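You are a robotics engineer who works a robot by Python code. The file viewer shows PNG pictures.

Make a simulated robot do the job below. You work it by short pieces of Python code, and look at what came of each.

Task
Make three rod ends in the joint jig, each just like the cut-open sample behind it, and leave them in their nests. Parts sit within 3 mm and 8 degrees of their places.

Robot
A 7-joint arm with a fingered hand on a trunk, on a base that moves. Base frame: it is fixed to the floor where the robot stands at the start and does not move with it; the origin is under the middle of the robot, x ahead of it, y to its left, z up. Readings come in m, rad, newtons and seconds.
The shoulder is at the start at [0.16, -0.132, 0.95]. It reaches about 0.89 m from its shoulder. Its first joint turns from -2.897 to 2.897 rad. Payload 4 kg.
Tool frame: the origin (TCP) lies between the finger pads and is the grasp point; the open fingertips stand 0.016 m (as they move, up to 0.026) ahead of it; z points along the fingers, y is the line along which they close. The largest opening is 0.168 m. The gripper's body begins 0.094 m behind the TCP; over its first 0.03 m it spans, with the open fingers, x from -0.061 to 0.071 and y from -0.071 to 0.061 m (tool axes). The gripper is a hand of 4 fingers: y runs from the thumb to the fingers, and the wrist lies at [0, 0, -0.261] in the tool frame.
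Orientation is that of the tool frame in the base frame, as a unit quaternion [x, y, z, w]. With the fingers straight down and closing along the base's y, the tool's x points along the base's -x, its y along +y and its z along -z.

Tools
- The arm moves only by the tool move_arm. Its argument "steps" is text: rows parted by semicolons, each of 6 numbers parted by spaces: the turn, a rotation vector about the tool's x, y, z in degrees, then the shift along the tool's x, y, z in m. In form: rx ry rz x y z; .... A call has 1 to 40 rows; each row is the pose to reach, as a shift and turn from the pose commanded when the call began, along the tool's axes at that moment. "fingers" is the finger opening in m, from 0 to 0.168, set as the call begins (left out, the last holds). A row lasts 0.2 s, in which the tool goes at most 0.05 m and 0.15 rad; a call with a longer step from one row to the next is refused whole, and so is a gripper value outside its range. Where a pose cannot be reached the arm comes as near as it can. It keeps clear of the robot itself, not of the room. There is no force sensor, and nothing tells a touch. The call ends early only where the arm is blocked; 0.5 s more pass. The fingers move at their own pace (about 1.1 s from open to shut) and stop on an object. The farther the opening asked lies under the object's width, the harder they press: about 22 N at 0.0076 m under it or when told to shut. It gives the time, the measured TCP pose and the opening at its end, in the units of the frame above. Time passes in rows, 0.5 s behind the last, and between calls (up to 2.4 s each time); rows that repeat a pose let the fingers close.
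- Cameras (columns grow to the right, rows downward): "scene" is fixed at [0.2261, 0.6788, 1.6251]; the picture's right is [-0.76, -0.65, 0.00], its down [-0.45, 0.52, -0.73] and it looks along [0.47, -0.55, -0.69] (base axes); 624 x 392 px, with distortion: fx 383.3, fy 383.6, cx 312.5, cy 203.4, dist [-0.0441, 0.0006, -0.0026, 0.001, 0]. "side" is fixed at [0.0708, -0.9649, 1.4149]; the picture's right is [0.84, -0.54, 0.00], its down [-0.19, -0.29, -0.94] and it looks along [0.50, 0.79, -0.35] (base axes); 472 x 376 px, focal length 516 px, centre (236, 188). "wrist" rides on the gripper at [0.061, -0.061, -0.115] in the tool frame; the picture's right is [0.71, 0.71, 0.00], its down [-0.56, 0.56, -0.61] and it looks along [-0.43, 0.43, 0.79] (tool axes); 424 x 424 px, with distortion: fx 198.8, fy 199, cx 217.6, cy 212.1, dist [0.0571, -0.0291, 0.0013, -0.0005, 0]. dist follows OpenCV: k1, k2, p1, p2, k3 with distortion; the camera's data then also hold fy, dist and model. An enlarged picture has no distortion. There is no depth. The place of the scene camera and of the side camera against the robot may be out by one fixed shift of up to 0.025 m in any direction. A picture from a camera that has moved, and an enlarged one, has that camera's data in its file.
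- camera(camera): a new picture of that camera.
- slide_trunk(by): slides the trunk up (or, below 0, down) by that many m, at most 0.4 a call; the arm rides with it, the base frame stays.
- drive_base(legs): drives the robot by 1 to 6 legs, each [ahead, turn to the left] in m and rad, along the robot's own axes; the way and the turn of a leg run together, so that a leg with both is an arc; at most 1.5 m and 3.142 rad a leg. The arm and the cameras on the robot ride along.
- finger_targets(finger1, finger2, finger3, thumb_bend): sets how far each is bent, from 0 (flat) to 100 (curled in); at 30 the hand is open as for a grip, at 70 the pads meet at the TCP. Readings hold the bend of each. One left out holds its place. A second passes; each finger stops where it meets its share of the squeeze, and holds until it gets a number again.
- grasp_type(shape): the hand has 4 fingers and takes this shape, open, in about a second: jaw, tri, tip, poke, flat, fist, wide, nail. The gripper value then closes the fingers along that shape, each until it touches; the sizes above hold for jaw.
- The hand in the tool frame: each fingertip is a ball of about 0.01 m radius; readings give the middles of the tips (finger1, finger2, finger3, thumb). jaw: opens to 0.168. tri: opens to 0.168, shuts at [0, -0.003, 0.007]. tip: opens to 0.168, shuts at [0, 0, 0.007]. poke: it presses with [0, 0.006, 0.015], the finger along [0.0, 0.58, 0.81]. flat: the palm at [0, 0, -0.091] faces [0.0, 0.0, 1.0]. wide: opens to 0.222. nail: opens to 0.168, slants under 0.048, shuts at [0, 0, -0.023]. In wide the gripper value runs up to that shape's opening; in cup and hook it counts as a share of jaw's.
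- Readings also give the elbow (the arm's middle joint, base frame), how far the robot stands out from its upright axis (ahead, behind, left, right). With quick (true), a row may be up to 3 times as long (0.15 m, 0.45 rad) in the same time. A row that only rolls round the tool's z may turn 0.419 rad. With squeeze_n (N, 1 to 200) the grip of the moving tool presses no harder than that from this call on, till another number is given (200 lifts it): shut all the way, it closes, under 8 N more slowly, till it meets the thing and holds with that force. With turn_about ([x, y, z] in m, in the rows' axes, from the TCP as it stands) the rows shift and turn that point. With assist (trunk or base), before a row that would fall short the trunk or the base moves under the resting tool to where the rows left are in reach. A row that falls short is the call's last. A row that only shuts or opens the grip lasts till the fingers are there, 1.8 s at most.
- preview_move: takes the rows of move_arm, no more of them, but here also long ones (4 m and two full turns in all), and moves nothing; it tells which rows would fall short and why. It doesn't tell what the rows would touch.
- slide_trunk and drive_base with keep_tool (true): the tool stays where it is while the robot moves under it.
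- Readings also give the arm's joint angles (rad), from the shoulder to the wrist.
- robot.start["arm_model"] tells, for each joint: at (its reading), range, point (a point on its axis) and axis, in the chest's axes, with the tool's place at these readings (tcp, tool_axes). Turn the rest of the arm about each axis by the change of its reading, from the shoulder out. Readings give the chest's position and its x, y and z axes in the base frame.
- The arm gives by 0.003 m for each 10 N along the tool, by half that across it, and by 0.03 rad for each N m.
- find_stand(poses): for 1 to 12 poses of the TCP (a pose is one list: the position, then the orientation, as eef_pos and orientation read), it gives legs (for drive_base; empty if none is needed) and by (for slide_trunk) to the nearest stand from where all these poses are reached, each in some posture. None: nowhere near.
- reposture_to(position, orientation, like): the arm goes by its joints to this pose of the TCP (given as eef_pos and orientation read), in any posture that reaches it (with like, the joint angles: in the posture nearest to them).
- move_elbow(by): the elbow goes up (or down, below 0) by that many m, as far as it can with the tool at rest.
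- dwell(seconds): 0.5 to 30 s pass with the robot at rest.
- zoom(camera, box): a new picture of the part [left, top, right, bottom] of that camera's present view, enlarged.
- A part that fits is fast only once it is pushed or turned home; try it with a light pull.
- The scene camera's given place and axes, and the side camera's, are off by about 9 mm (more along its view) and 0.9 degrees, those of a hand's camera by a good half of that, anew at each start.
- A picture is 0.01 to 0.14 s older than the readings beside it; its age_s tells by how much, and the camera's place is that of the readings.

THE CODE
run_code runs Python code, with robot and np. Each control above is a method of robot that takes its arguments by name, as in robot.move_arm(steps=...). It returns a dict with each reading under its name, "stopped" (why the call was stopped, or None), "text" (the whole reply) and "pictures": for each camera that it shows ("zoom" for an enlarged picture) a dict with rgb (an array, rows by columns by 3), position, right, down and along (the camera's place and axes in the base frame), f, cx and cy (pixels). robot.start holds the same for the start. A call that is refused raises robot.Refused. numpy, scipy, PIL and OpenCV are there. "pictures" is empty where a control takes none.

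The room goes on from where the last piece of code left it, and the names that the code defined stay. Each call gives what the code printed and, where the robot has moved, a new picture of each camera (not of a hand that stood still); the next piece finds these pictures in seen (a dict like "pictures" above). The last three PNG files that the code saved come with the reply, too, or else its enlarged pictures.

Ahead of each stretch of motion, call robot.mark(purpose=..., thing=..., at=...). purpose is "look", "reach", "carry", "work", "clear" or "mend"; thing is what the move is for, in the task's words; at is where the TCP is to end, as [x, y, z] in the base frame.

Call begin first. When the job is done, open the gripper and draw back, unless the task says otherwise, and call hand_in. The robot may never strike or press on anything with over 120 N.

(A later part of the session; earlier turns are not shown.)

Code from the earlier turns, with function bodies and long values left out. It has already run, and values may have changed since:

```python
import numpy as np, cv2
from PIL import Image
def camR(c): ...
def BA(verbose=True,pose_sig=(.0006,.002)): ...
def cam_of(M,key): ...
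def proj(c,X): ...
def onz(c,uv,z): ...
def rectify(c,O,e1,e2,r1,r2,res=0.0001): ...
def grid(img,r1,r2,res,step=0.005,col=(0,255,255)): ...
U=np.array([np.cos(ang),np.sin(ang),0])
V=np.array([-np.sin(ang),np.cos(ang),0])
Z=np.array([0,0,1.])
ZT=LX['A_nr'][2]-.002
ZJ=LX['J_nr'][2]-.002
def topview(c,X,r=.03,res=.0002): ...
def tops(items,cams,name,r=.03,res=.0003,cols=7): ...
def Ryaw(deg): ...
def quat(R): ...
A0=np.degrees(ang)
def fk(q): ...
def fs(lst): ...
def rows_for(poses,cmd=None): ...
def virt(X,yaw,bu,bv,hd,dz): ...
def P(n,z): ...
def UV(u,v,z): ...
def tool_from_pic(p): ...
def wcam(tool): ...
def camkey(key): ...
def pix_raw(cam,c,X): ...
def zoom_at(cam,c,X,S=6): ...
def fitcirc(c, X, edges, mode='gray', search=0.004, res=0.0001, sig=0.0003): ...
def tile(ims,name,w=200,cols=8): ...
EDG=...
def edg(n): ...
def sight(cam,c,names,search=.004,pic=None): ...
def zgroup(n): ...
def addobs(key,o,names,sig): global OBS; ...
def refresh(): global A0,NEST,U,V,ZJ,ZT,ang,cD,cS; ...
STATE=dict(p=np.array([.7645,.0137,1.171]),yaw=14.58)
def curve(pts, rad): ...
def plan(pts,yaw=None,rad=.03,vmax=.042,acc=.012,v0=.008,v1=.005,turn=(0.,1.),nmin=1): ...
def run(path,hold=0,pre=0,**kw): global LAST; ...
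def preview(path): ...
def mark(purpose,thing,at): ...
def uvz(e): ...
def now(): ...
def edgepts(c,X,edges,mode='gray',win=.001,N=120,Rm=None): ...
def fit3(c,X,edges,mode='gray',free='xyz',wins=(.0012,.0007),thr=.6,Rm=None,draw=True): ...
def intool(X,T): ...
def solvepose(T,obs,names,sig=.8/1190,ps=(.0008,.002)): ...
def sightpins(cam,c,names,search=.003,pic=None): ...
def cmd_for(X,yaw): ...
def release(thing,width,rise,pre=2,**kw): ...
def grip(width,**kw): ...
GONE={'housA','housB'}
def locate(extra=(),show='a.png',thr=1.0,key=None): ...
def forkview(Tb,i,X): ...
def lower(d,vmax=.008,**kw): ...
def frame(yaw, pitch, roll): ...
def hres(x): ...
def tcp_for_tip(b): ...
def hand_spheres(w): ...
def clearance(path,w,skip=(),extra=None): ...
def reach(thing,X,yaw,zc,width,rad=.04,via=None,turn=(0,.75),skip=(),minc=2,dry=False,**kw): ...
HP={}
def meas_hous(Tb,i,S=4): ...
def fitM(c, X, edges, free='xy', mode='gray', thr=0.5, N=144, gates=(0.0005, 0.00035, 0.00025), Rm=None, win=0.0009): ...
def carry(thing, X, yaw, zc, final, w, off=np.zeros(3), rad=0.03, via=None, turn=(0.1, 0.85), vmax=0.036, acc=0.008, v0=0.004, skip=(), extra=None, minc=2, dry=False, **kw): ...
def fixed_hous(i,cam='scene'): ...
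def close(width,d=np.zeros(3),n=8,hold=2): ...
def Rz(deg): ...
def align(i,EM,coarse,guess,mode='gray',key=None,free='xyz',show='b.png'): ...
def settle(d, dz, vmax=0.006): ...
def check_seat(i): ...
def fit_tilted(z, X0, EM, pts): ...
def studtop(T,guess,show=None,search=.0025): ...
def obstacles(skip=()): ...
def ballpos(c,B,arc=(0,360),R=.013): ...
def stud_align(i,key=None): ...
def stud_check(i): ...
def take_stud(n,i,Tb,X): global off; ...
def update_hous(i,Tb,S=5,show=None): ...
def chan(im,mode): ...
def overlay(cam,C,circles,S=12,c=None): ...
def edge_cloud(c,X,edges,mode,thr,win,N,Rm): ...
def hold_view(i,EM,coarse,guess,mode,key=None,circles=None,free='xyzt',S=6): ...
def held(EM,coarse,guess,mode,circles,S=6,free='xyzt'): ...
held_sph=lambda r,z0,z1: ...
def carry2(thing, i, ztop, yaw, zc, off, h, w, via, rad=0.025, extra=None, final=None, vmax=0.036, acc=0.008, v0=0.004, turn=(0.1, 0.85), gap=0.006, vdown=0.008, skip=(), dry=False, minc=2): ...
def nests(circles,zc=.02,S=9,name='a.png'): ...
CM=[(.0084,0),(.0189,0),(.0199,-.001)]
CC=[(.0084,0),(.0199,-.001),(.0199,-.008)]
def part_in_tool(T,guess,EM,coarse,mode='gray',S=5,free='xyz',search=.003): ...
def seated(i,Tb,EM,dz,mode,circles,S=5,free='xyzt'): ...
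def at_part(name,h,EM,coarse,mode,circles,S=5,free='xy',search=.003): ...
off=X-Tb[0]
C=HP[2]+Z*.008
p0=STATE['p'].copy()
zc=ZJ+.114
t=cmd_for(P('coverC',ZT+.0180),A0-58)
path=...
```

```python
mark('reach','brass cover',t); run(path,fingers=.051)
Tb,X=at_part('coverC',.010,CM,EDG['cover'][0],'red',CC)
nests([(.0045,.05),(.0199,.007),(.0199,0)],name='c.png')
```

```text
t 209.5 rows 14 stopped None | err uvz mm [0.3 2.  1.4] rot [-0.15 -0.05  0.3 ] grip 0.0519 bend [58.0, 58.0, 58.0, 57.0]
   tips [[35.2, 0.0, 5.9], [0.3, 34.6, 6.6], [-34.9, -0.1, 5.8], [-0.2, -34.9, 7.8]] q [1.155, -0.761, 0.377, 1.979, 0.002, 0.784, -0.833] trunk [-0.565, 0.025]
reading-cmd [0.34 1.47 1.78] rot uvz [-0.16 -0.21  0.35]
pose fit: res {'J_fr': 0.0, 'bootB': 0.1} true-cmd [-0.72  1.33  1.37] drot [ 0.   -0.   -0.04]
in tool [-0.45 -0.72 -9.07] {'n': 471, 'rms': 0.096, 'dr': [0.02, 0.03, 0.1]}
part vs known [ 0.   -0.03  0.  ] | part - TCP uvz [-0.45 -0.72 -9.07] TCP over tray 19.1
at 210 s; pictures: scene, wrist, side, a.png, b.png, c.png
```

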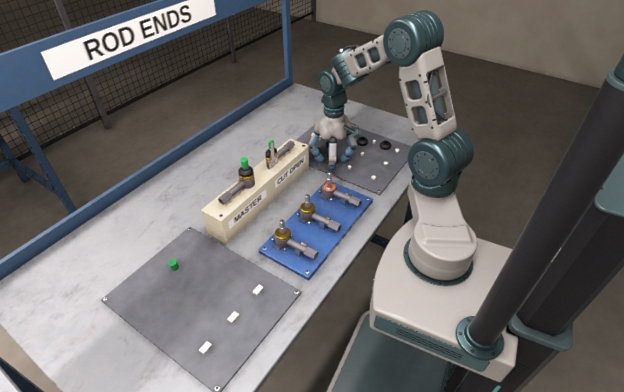

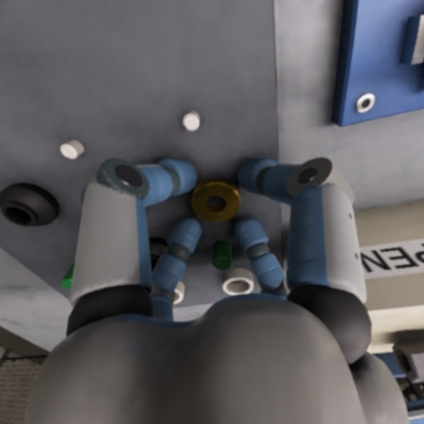

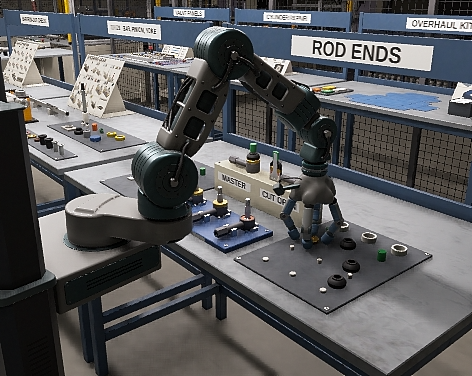

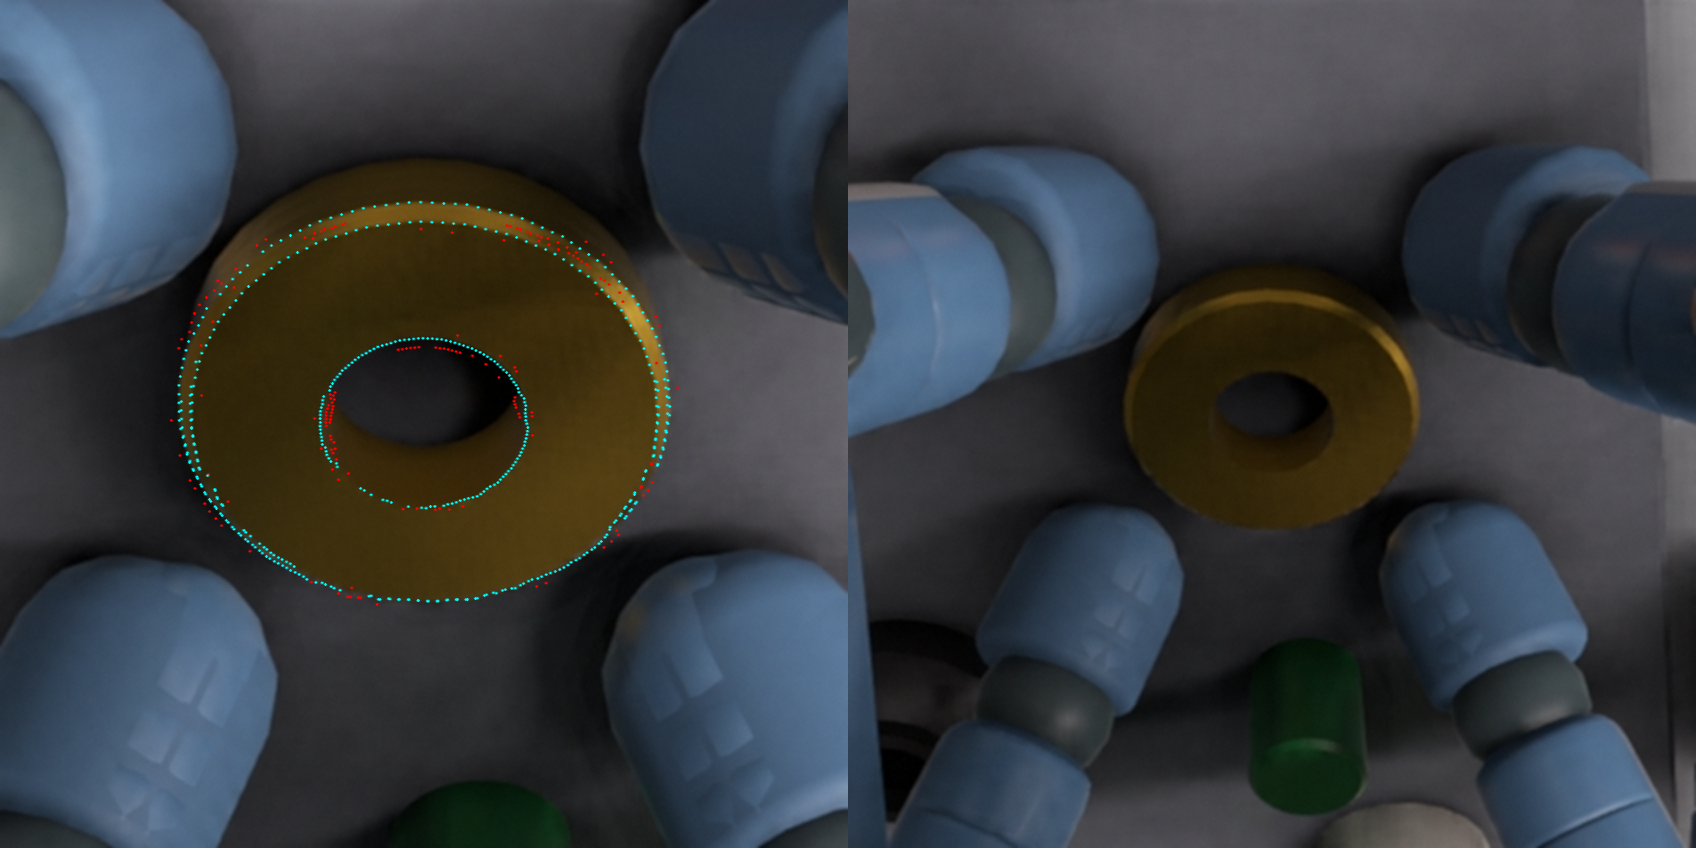

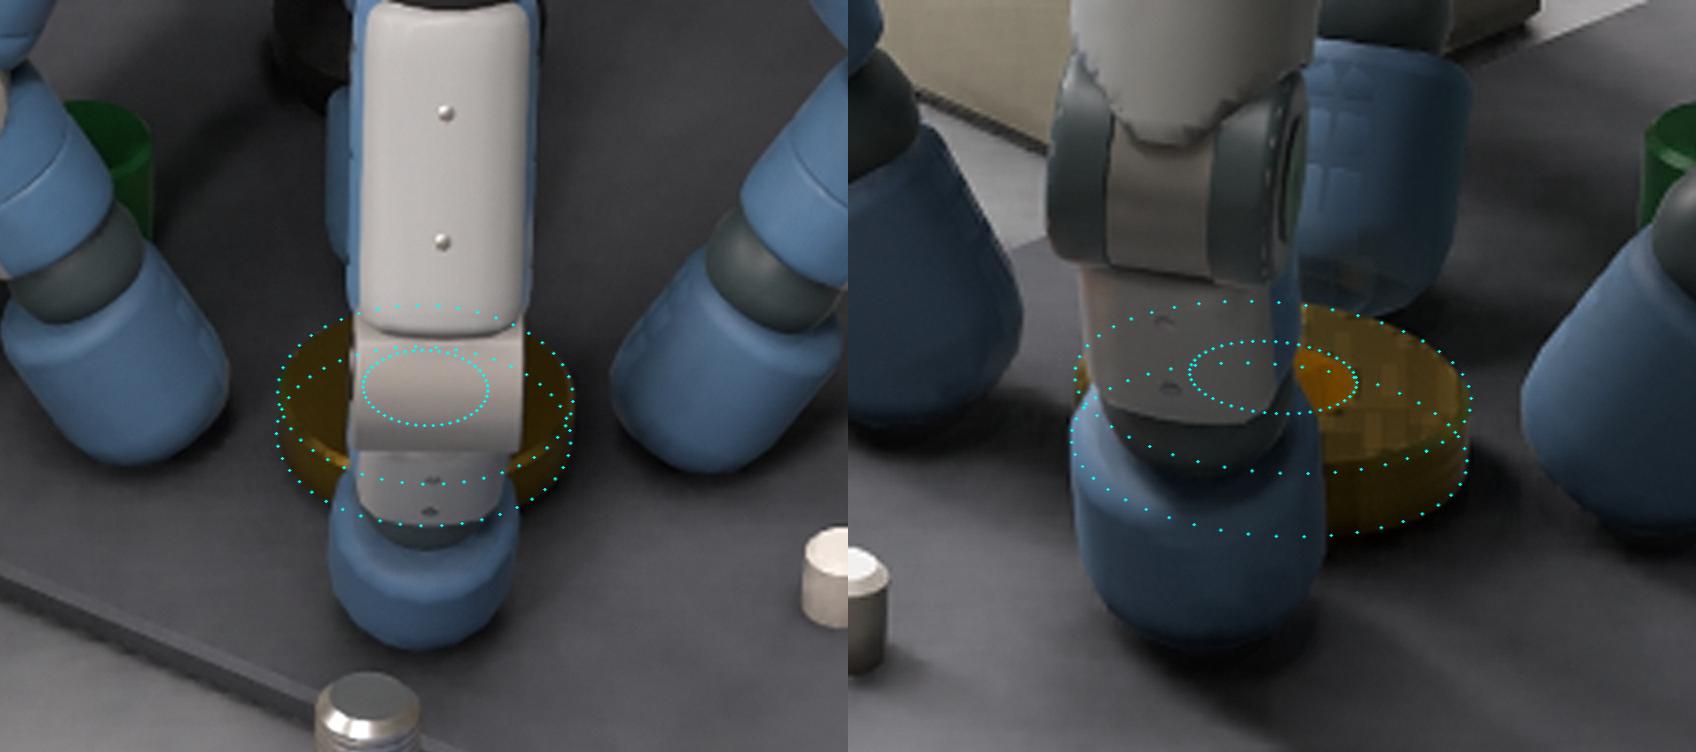

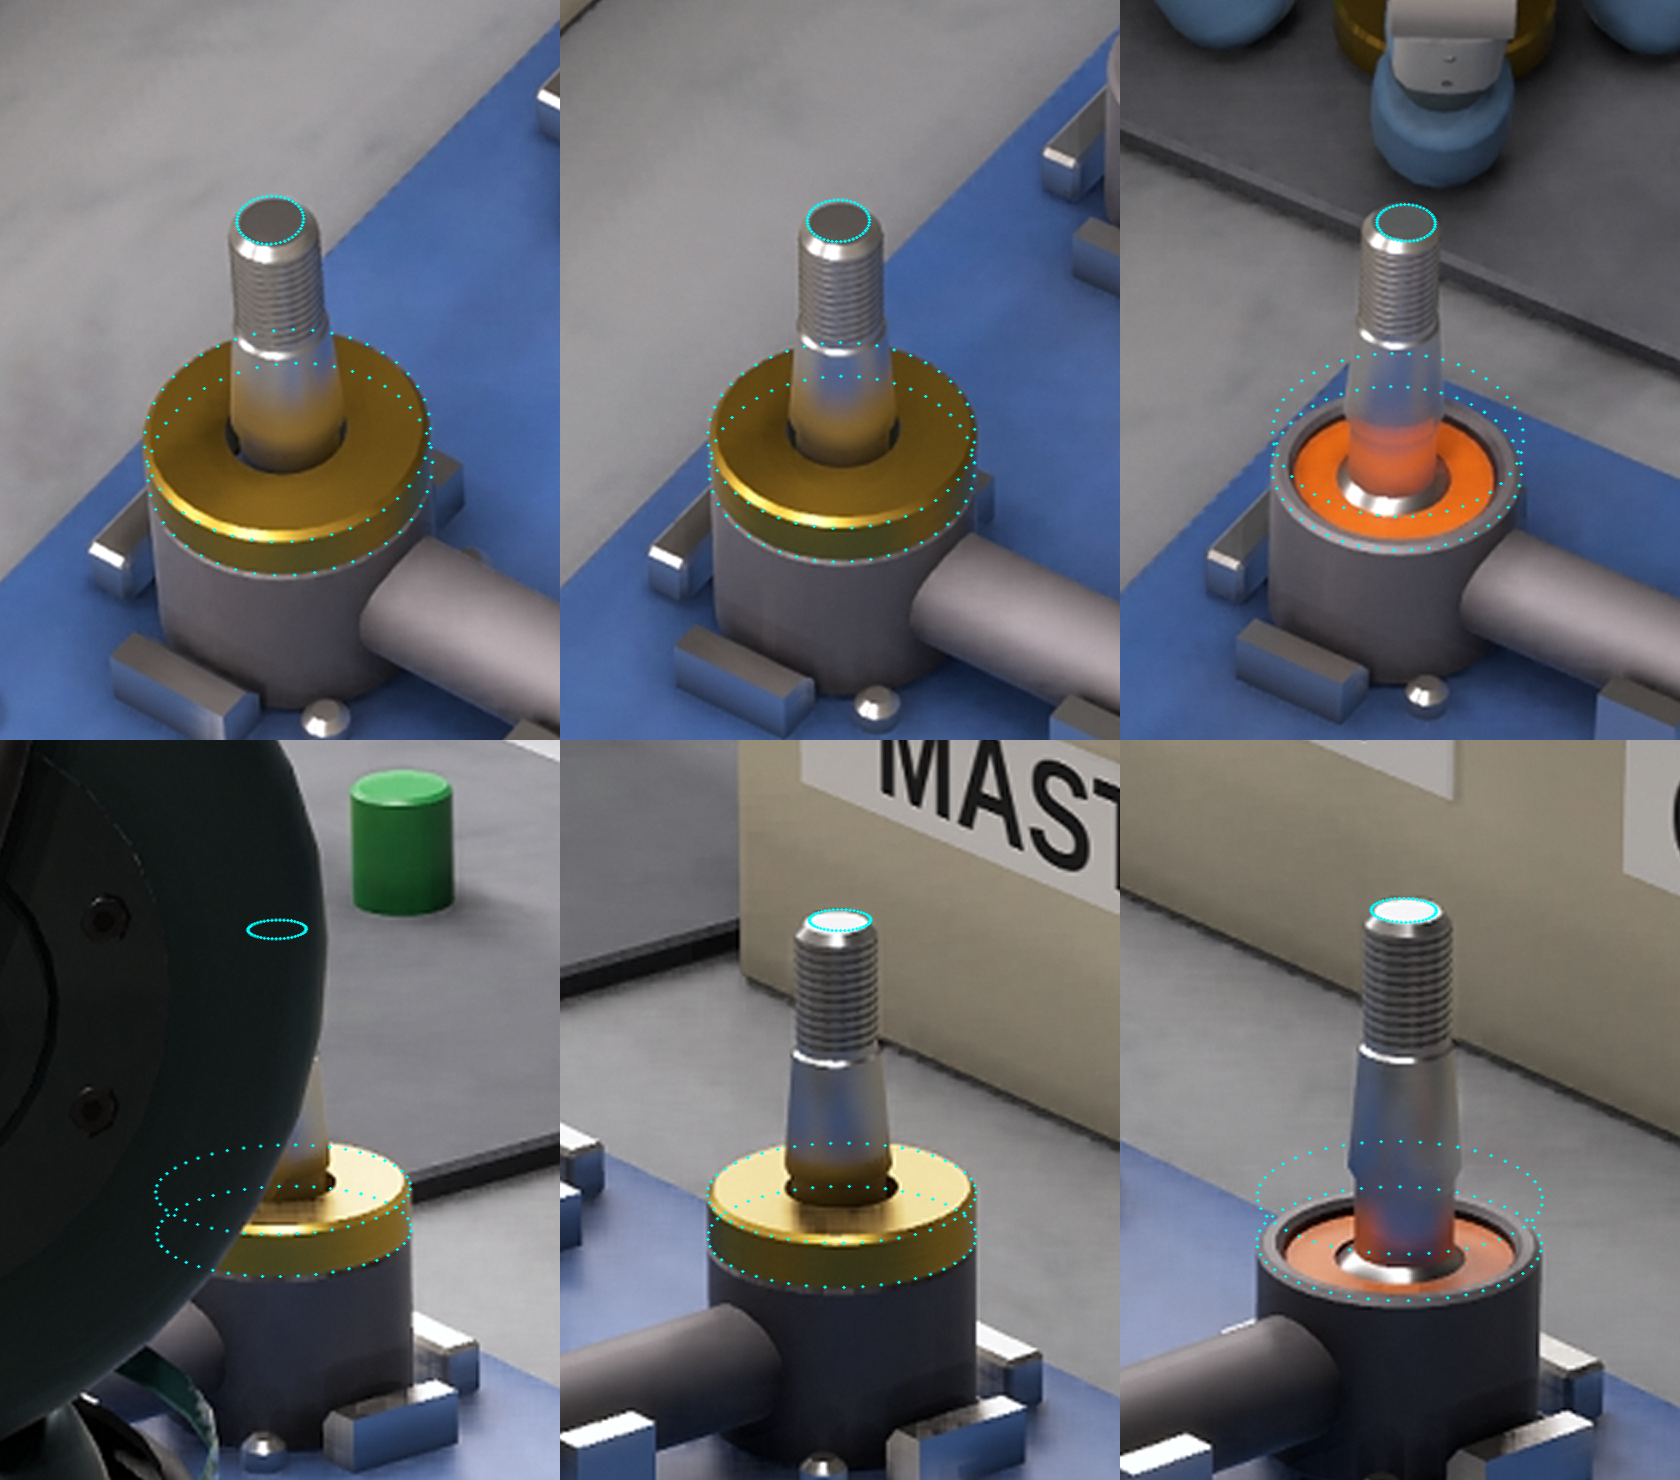

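```python
close(.028,-U*.0003-V*.0008-Z*.0022,n=5,hold=3)
T=now(); X_,im=part_in_tool(T,np.array([0,0,-.0078]),CM,EDG['cover'][0],'red',S=6,free='xyzt',search=.002)
GONE.add('coverC')
mark('carry','brass cover to the right housing',HP[3]+Z*.016)
run(plan([STATE['p']+Z*.014],vmax=.005,acc=.002,v0=.002,v1=.004))
Tb,X=held(CM,EDG['cover'][0],X_-T[0],'red',CC)
```

```text
t 210.4 rows 4 stopped None | err uvz mm [-0.2  1.5  2.6] rot [-0.15 -0.05  0.3 ] grip 0.042 bend [62.0, 62.0, 62.0, 60.0]
   tips [[27.8, -0.3, 4.9], [-0.1, 27.7, 5.4], [-27.1, -0.6, 4.7], [0.2, -28.6, 4.7]] q [1.157, -0.759, 0.38, 1.977, 0.003, 0.782, -0.836] trunk [-0.565, 0.025]
reading-cmd [0.52 0.22 2.04] rot uvz [-0.13 -0.2   0.28]
in tool [-0.62  0.28 -7.32] {'n': 463, 'rms': 0.091, 'dr': [-0.0, -0.02, 0.01], 'tilt uv deg': [-0.1, -0.4]}
t 211.5 rows 4 stopped None | err uvz mm [-1.6  1.7  0. ] rot [-0.15 -0.05  0.3 ] grip 0.0413 bend [62.0, 62.0, 62.0, 60.0]
   tips [[27.8, -0.3, 4.9], [-0.1, 27.7, 5.4], [-26.5, 0.1, 5.7], [0.0, -27.8, 5.8]] q [1.155, -0.757, 0.349, 1.976, 0.002, 0.815, -0.834] trunk [-0.565, 0.025]
reading-cmd [-1.05  1.51  0.35] rot uvz [-0.13 -0.07  0.43]
pose fit: res {'J_fr': 0.1, 'bootB': 0.2} true-cmd [-1.45  0.99 -0.8 ] drot [ 0.03 -0.01 -0.08]
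in tool [-0.54  0.25 -7.99] {'n': 491, 'rms': 0.089, 'dr': [0.05, -0.03, -0.0], 'tilt uv deg': [-0.1, -0.7]}
part over tray 20.7
at 212 s; pictures: scene, wrist, side, a.png, b.png
```

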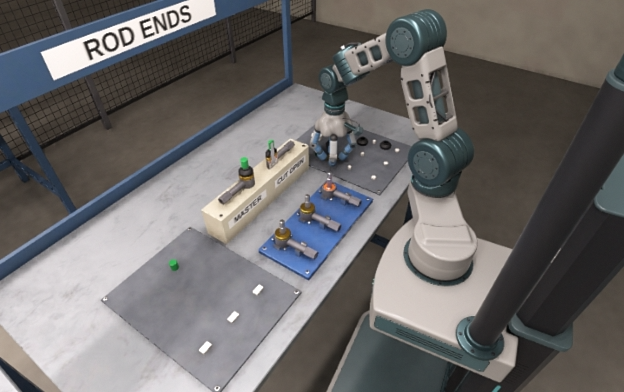

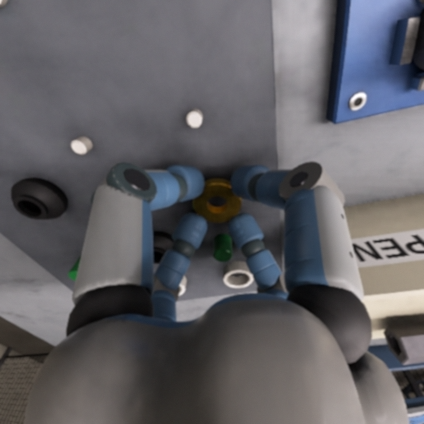

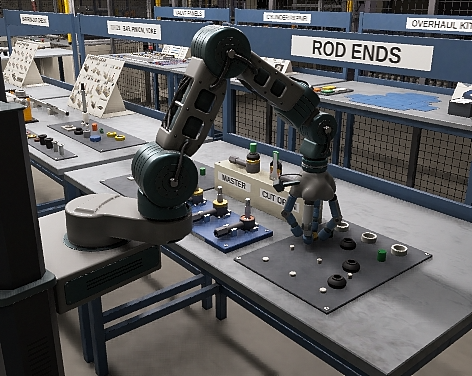

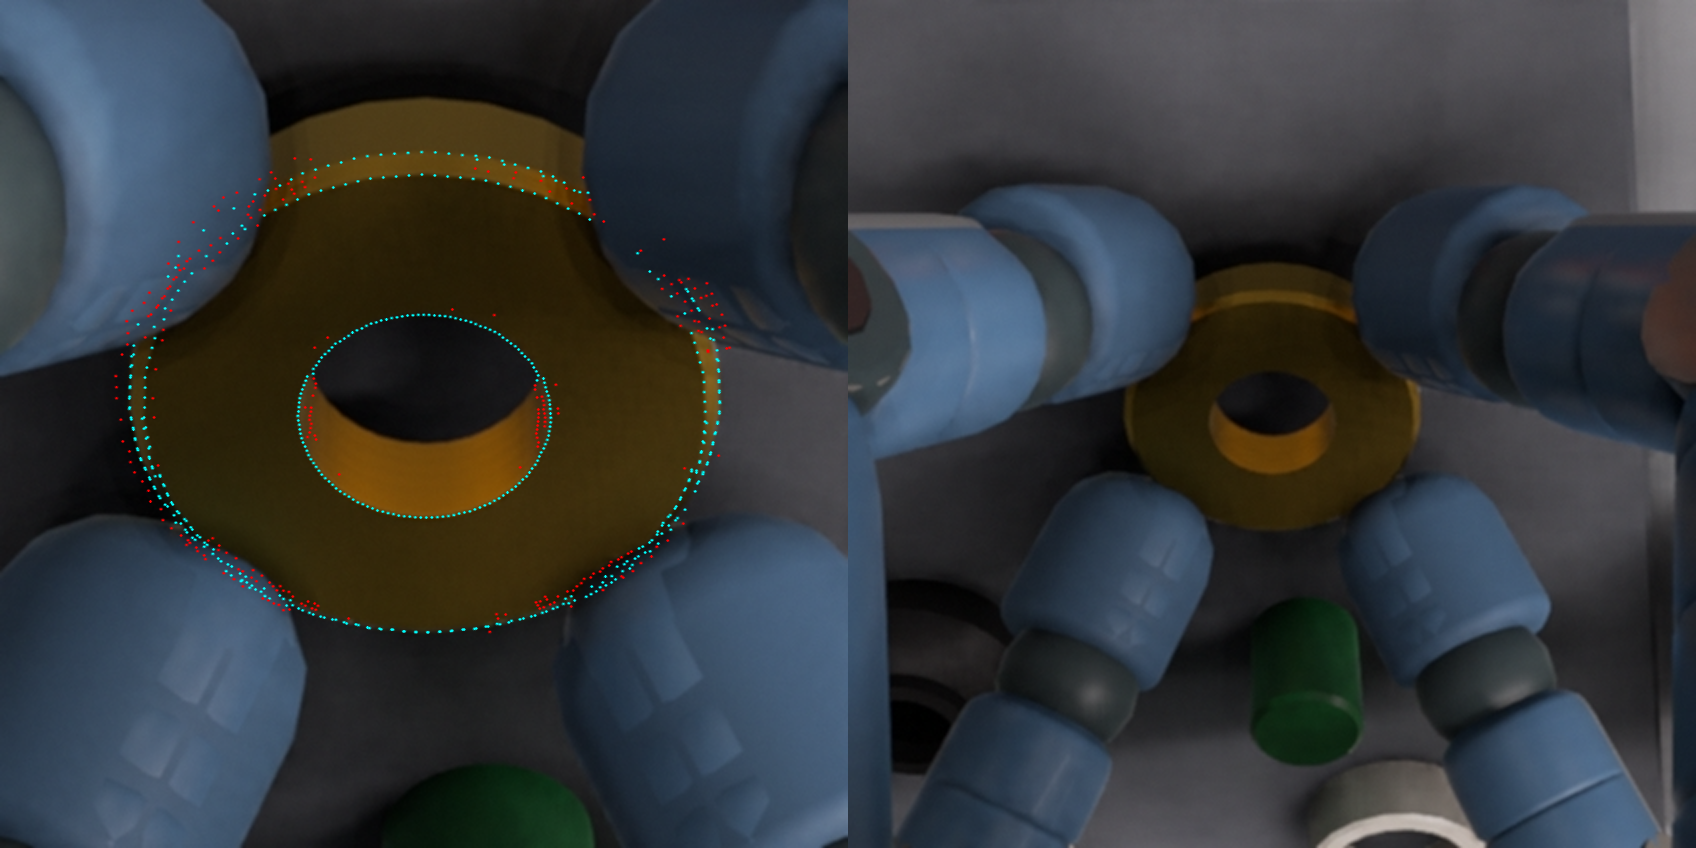

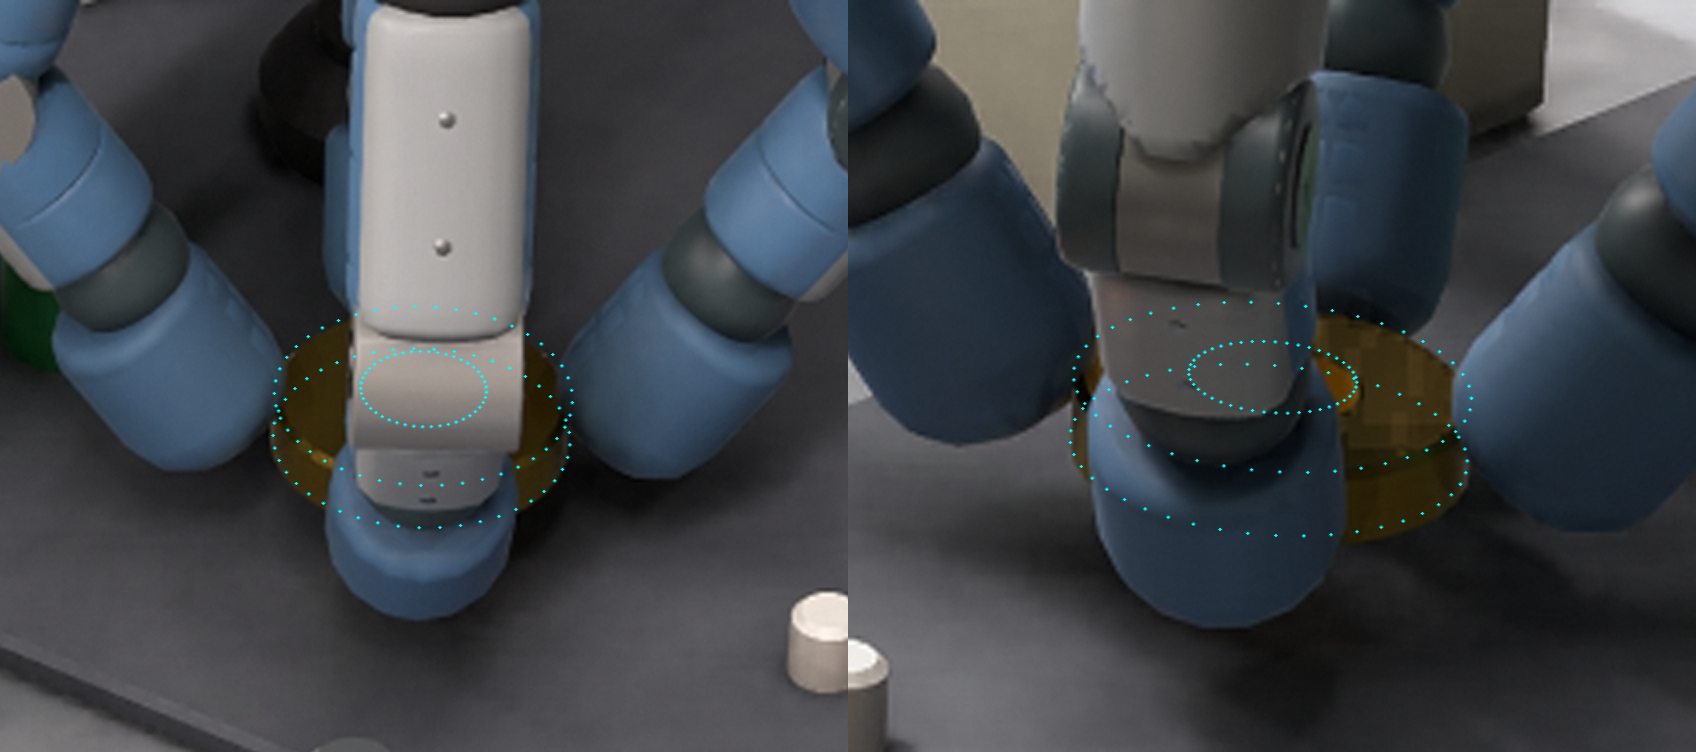

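```python
off=Rz(13)@(X-Tb[0]); zc=ZJ+.117
carry2('brass cover to the right housing',3,.064,A0-45,zc,off,.010,.036,[],rad=.035,extra=held_sph(.017,.011,.016),final=HP[3]+Z*.016,vmax=.028,acc=.006,gap=.004,turn=(.35,.85))
Tb,X=hold_view(3,CM,EDG['cover'][0],off,'red',circles=CC)
```

```text
clearance [('nest3top', 4.8), ('capB', 16.6), ('block', 17.5)] 13 0 every row is in reach
t 214.6 rows 13 stopped None | err uvz mm [-2.2  0.7 -0.2] rot [-0.04 -0.11  0.01] grip 0.0414 bend [62.0, 62.0, 62.0, 60.0]
   tips [[27.8, -0.3, 4.9], [-0.1, 27.7, 5.4], [-26.5, 0.1, 5.7], [0.0, -27.8, 5.8]] q [1.002, -1.012, -0.195, 2.32, 0.003, 1.018, -0.649] trunk [-0.565, 0.025]
reading-cmd [-2.64  1.06 -0.83] rot uvz [-0.11 -0.1   0.09]
pose fit: res {'J_nr': 0.7, 'B_nl': 0.3, 'bootA': 0.1, 'p1b': 0.7, 'p2b': 0.8, 'p3a': 0.3, 'p3b': 1.9} true-cmd [-2.54  1.16 -0.74] drot [-0.07  0.04 -0.03]
in tool [-0.38  0.26 -8.36] {'n': 474, 'rms': 0.093, 'dr': [-0.02, 0.03, -0.02], 'tilt uv deg': [-0.2, -0.3]}
housing now vs known [0.18 0.2  0.  ] {'n': 497, 'rms': 0.131, 'dr': [-0.02, 0.1, -0.13, -0.04]}
part vs known housing [-1.33  0.79 62.6 ]
at 215 s; pictures: scene, wrist, side, a.png, b.png
```

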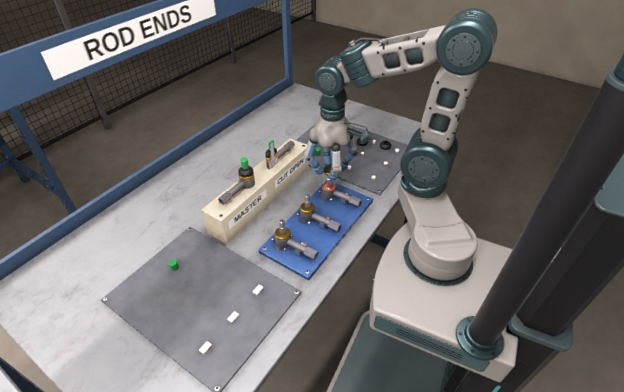

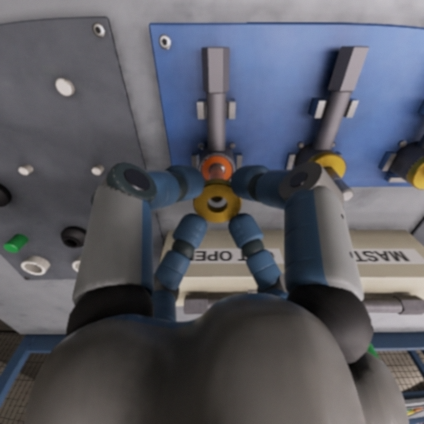

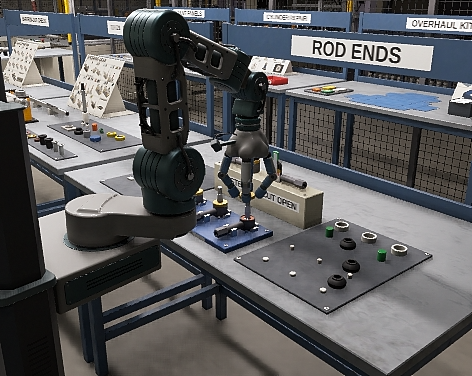

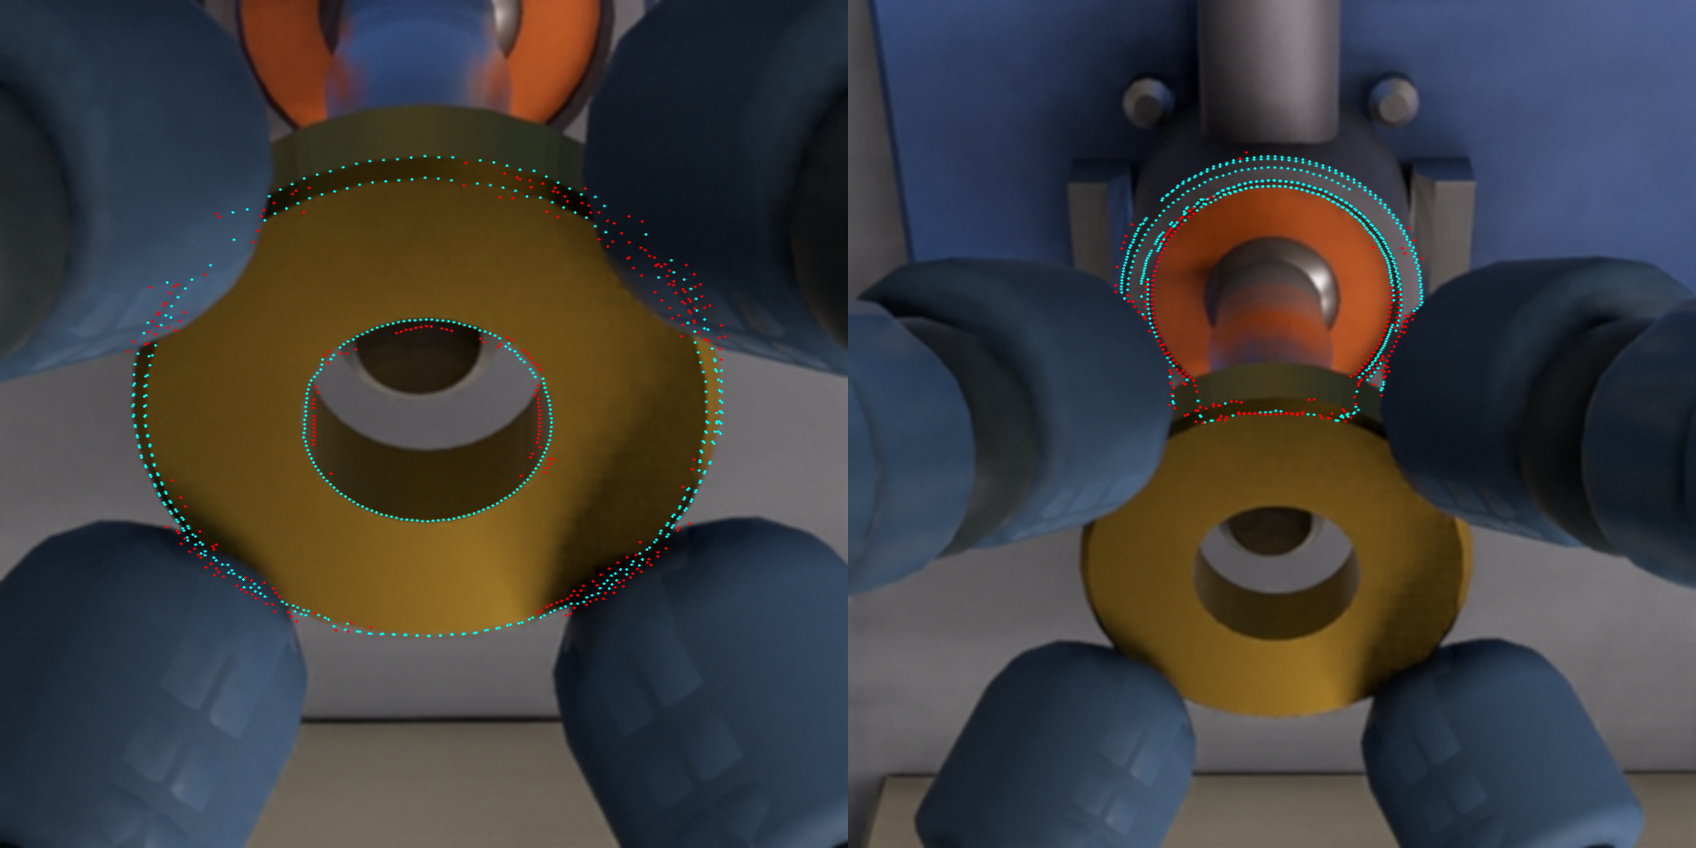

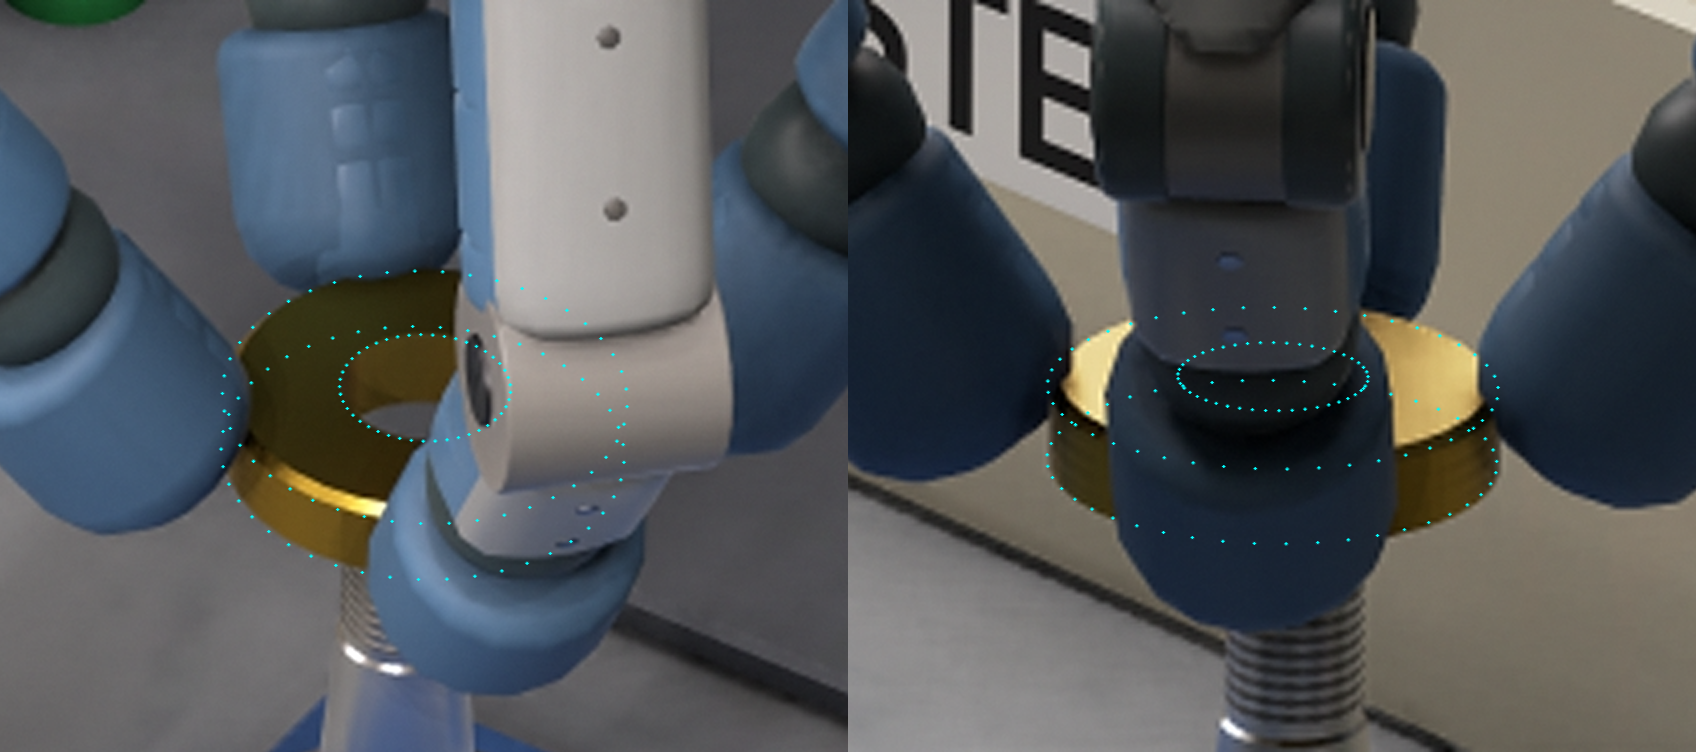

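```python
off=X-Tb[0]
p0=STATE['p'].copy()
run([(p0+(U*a+V*b-Z*d)*1e-3,STATE['yaw']) for a,b,d in((.7,-.4,2),(.7,-.4,7),(.6,-.3,13),(.5,-.2,19),(.35,-.1,25),(.25,0,30),(.2,0,33.5))])
Tb,X=hold_view(3,CM,EDG['cover'][0],off,'red',circles=CC)
```

```text
t 216.5 rows 7 stopped None | err uvz mm [-2.3  0.4  0.4] rot [-0.04 -0.11  0.01] grip 0.0414 bend [62.0, 62.0, 62.0, 60.0]
   tips [[28.0, 0.6, 5.7], [-0.1, 27.7, 5.4], [-27.4, 0.2, 4.4], [0.0, -27.8, 5.8]] q [1.042, -1.065, -0.101, 2.358, 0.002, 0.885, -0.637] trunk [-0.565, 0.025]
reading-cmd [-0.67 -0.94 -1.03] rot uvz [-0.06 -0.1   0.01]
pose fit: res {'J_nr': 0.1, 'B_nl': 0.1, 'bootA': 0.1, 'p3a': 0.1} true-cmd [-1.51  0.56 -0.51] drot [0.04 0.01 0.03]
in tool [-0.5   0.26 -8.35] {'n': 409, 'rms': 0.091, 'dr': [0.0, 0.02, -0.03], 'tilt uv deg': [-0.5, -0.5]}
housing now vs known [0.03 0.03 0.  ] {'n': 224, 'rms': 0.109, 'dr': [-0.04, 0.07, -0.02, -0.02]}
part vs known housing [-0.22  0.2  29.33]
at 216 s; pictures: scene, wrist, side, a.png, b.png
```

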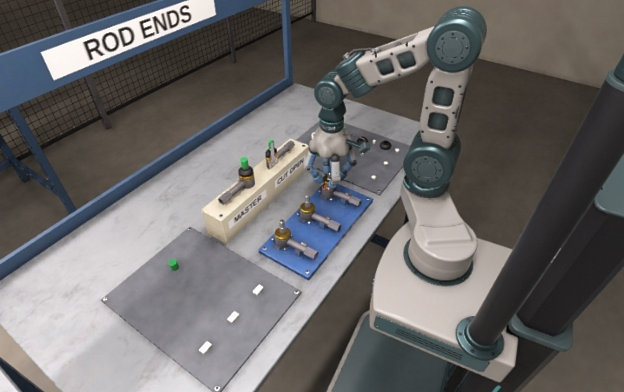

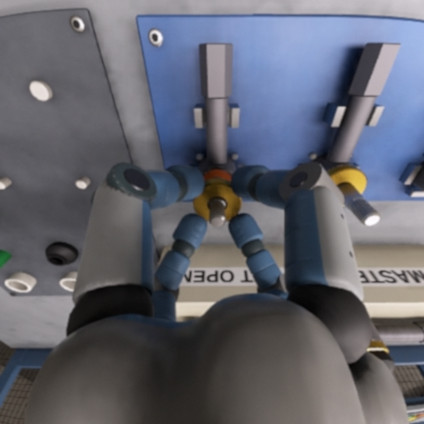

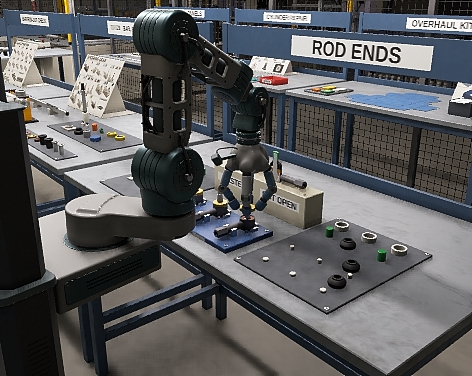

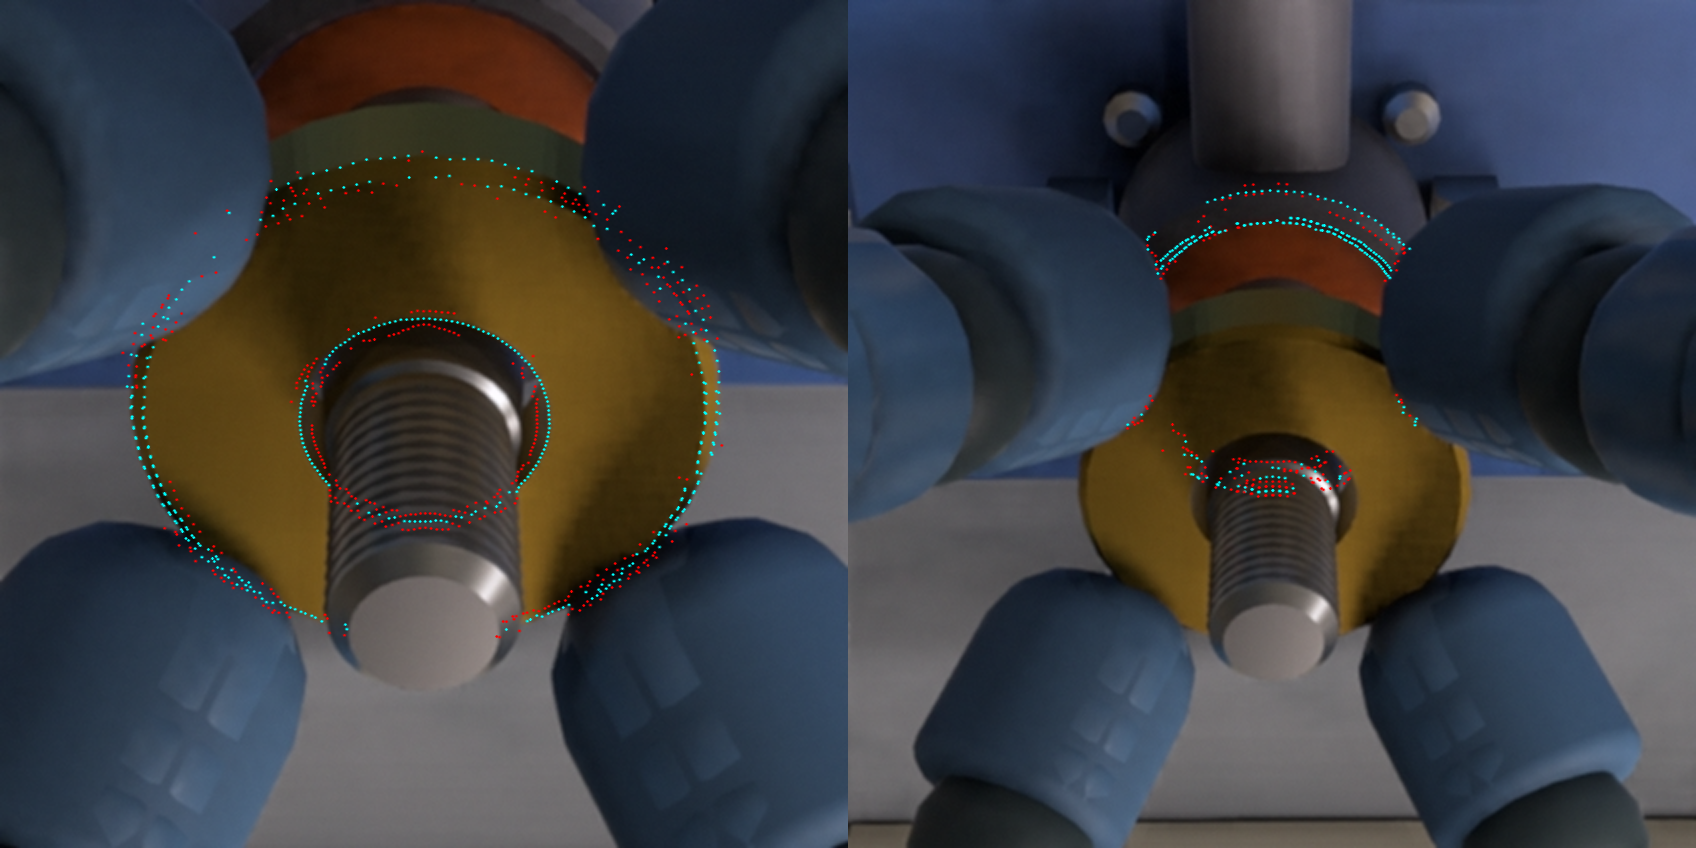

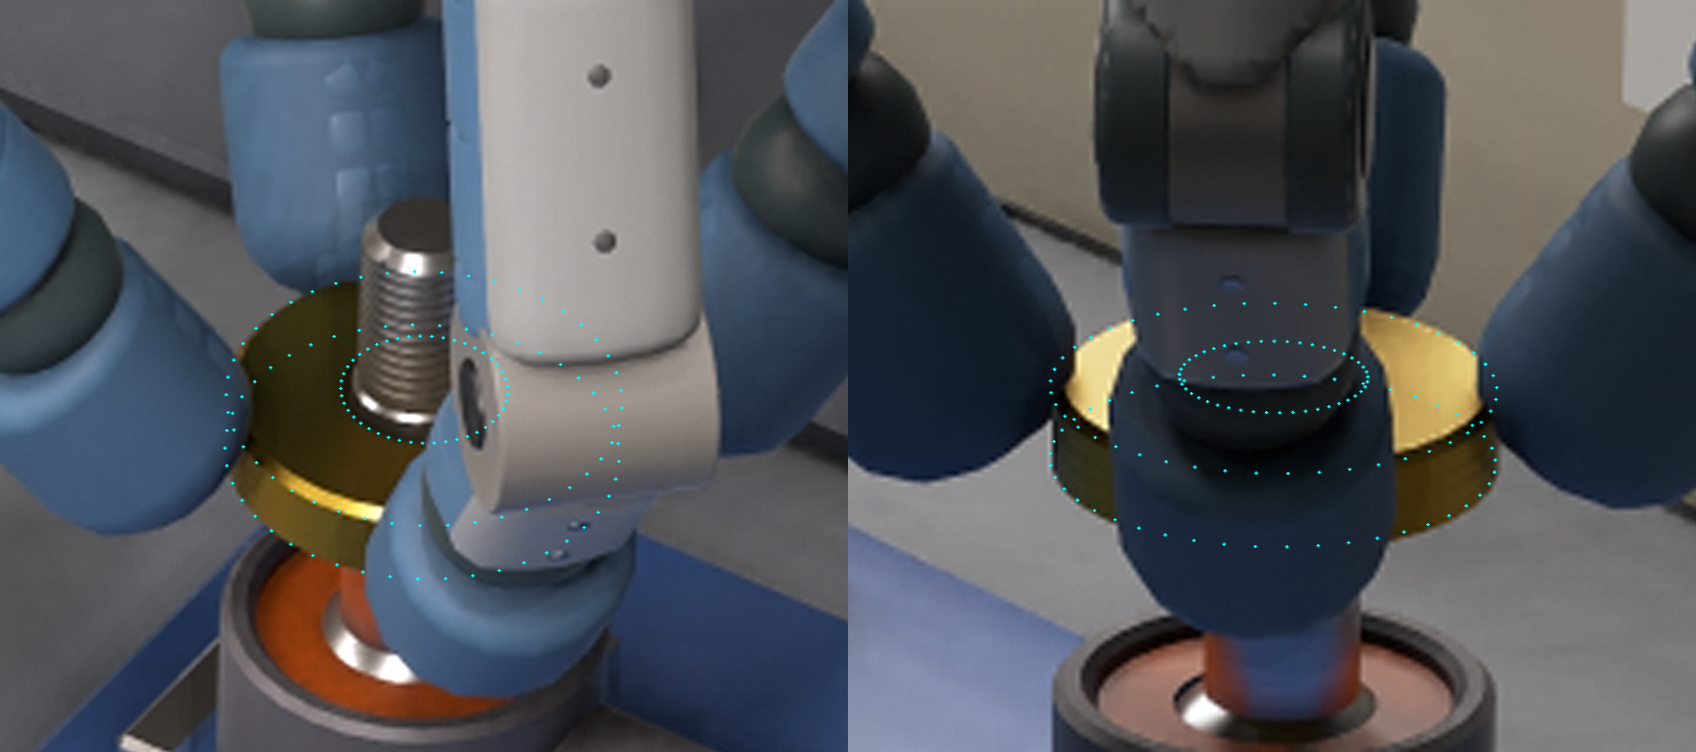

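```python
p0=STATE['p'].copy(); h=U*.00015-V*.0001
mark('carry','brass cover onto the right housing',p0+h-Z*.022)
run([(p0+h*min(1,f)-Z*d*1e-3,STATE['yaw']) for f,d in((.7,2.5),(1,6.5),(1,11),(1,15.5),(1,19.5),(1,22.5),(1,25),(1,26.8),(1,26.8))])
Tb,X=hold_view(3,CM,EDG['cover'][0],off+Z*.0012,'red',circles=CC)
C=HP[3]+Z*.008
Image.fromarray(np.hstack([overlay('scene',C,CC,14)[:752,200:1048],overlay('side',C,CC,14)[:,48:896]])).save('b.png')
```

```text
t 218.8 rows 9 stopped None | err uvz mm [-1.8  0.2  2.6] rot [-0.04 -0.11  0.01] grip 0.0413 bend [62.0, 62.0, 62.0, 60.0]
   tips [[28.0, 0.6, 5.7], [-0.4, 25.7, 5.3], [-27.4, 0.2, 4.4], [0.0, -27.8, 5.8]] q [1.037, -1.056, -0.044, 2.395, 0.002, 0.789, -0.641] trunk [-0.565, 0.025]
reading-cmd [0.06 0.01 4.16] rot uvz [-0.12 -0.23  0.04]
pose fit: res {'J_fr': 0.2, 'J_nr': 0.2, 'B_nl': 0.2, 'bootA': 0.2} true-cmd [-1.25  0.65  2.95] drot [0.01 0.05 0.05]
in tool [-0.8   0.18 -6.09] {'n': 400, 'rms': 0.092, 'dr': [-0.02, -0.01, 0.02], 'tilt uv deg': [-0.2, 0.1]}
housing now vs known [0.12 0.   0.  ] {'n': 169, 'rms': 0.135, 'dr': [-0.08, 0.05, -0.02, 0.06]}
part vs known housing [-0.12  0.11  8.25]
at 219 s; pictures: scene, wrist, side, a.png, b.png
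```

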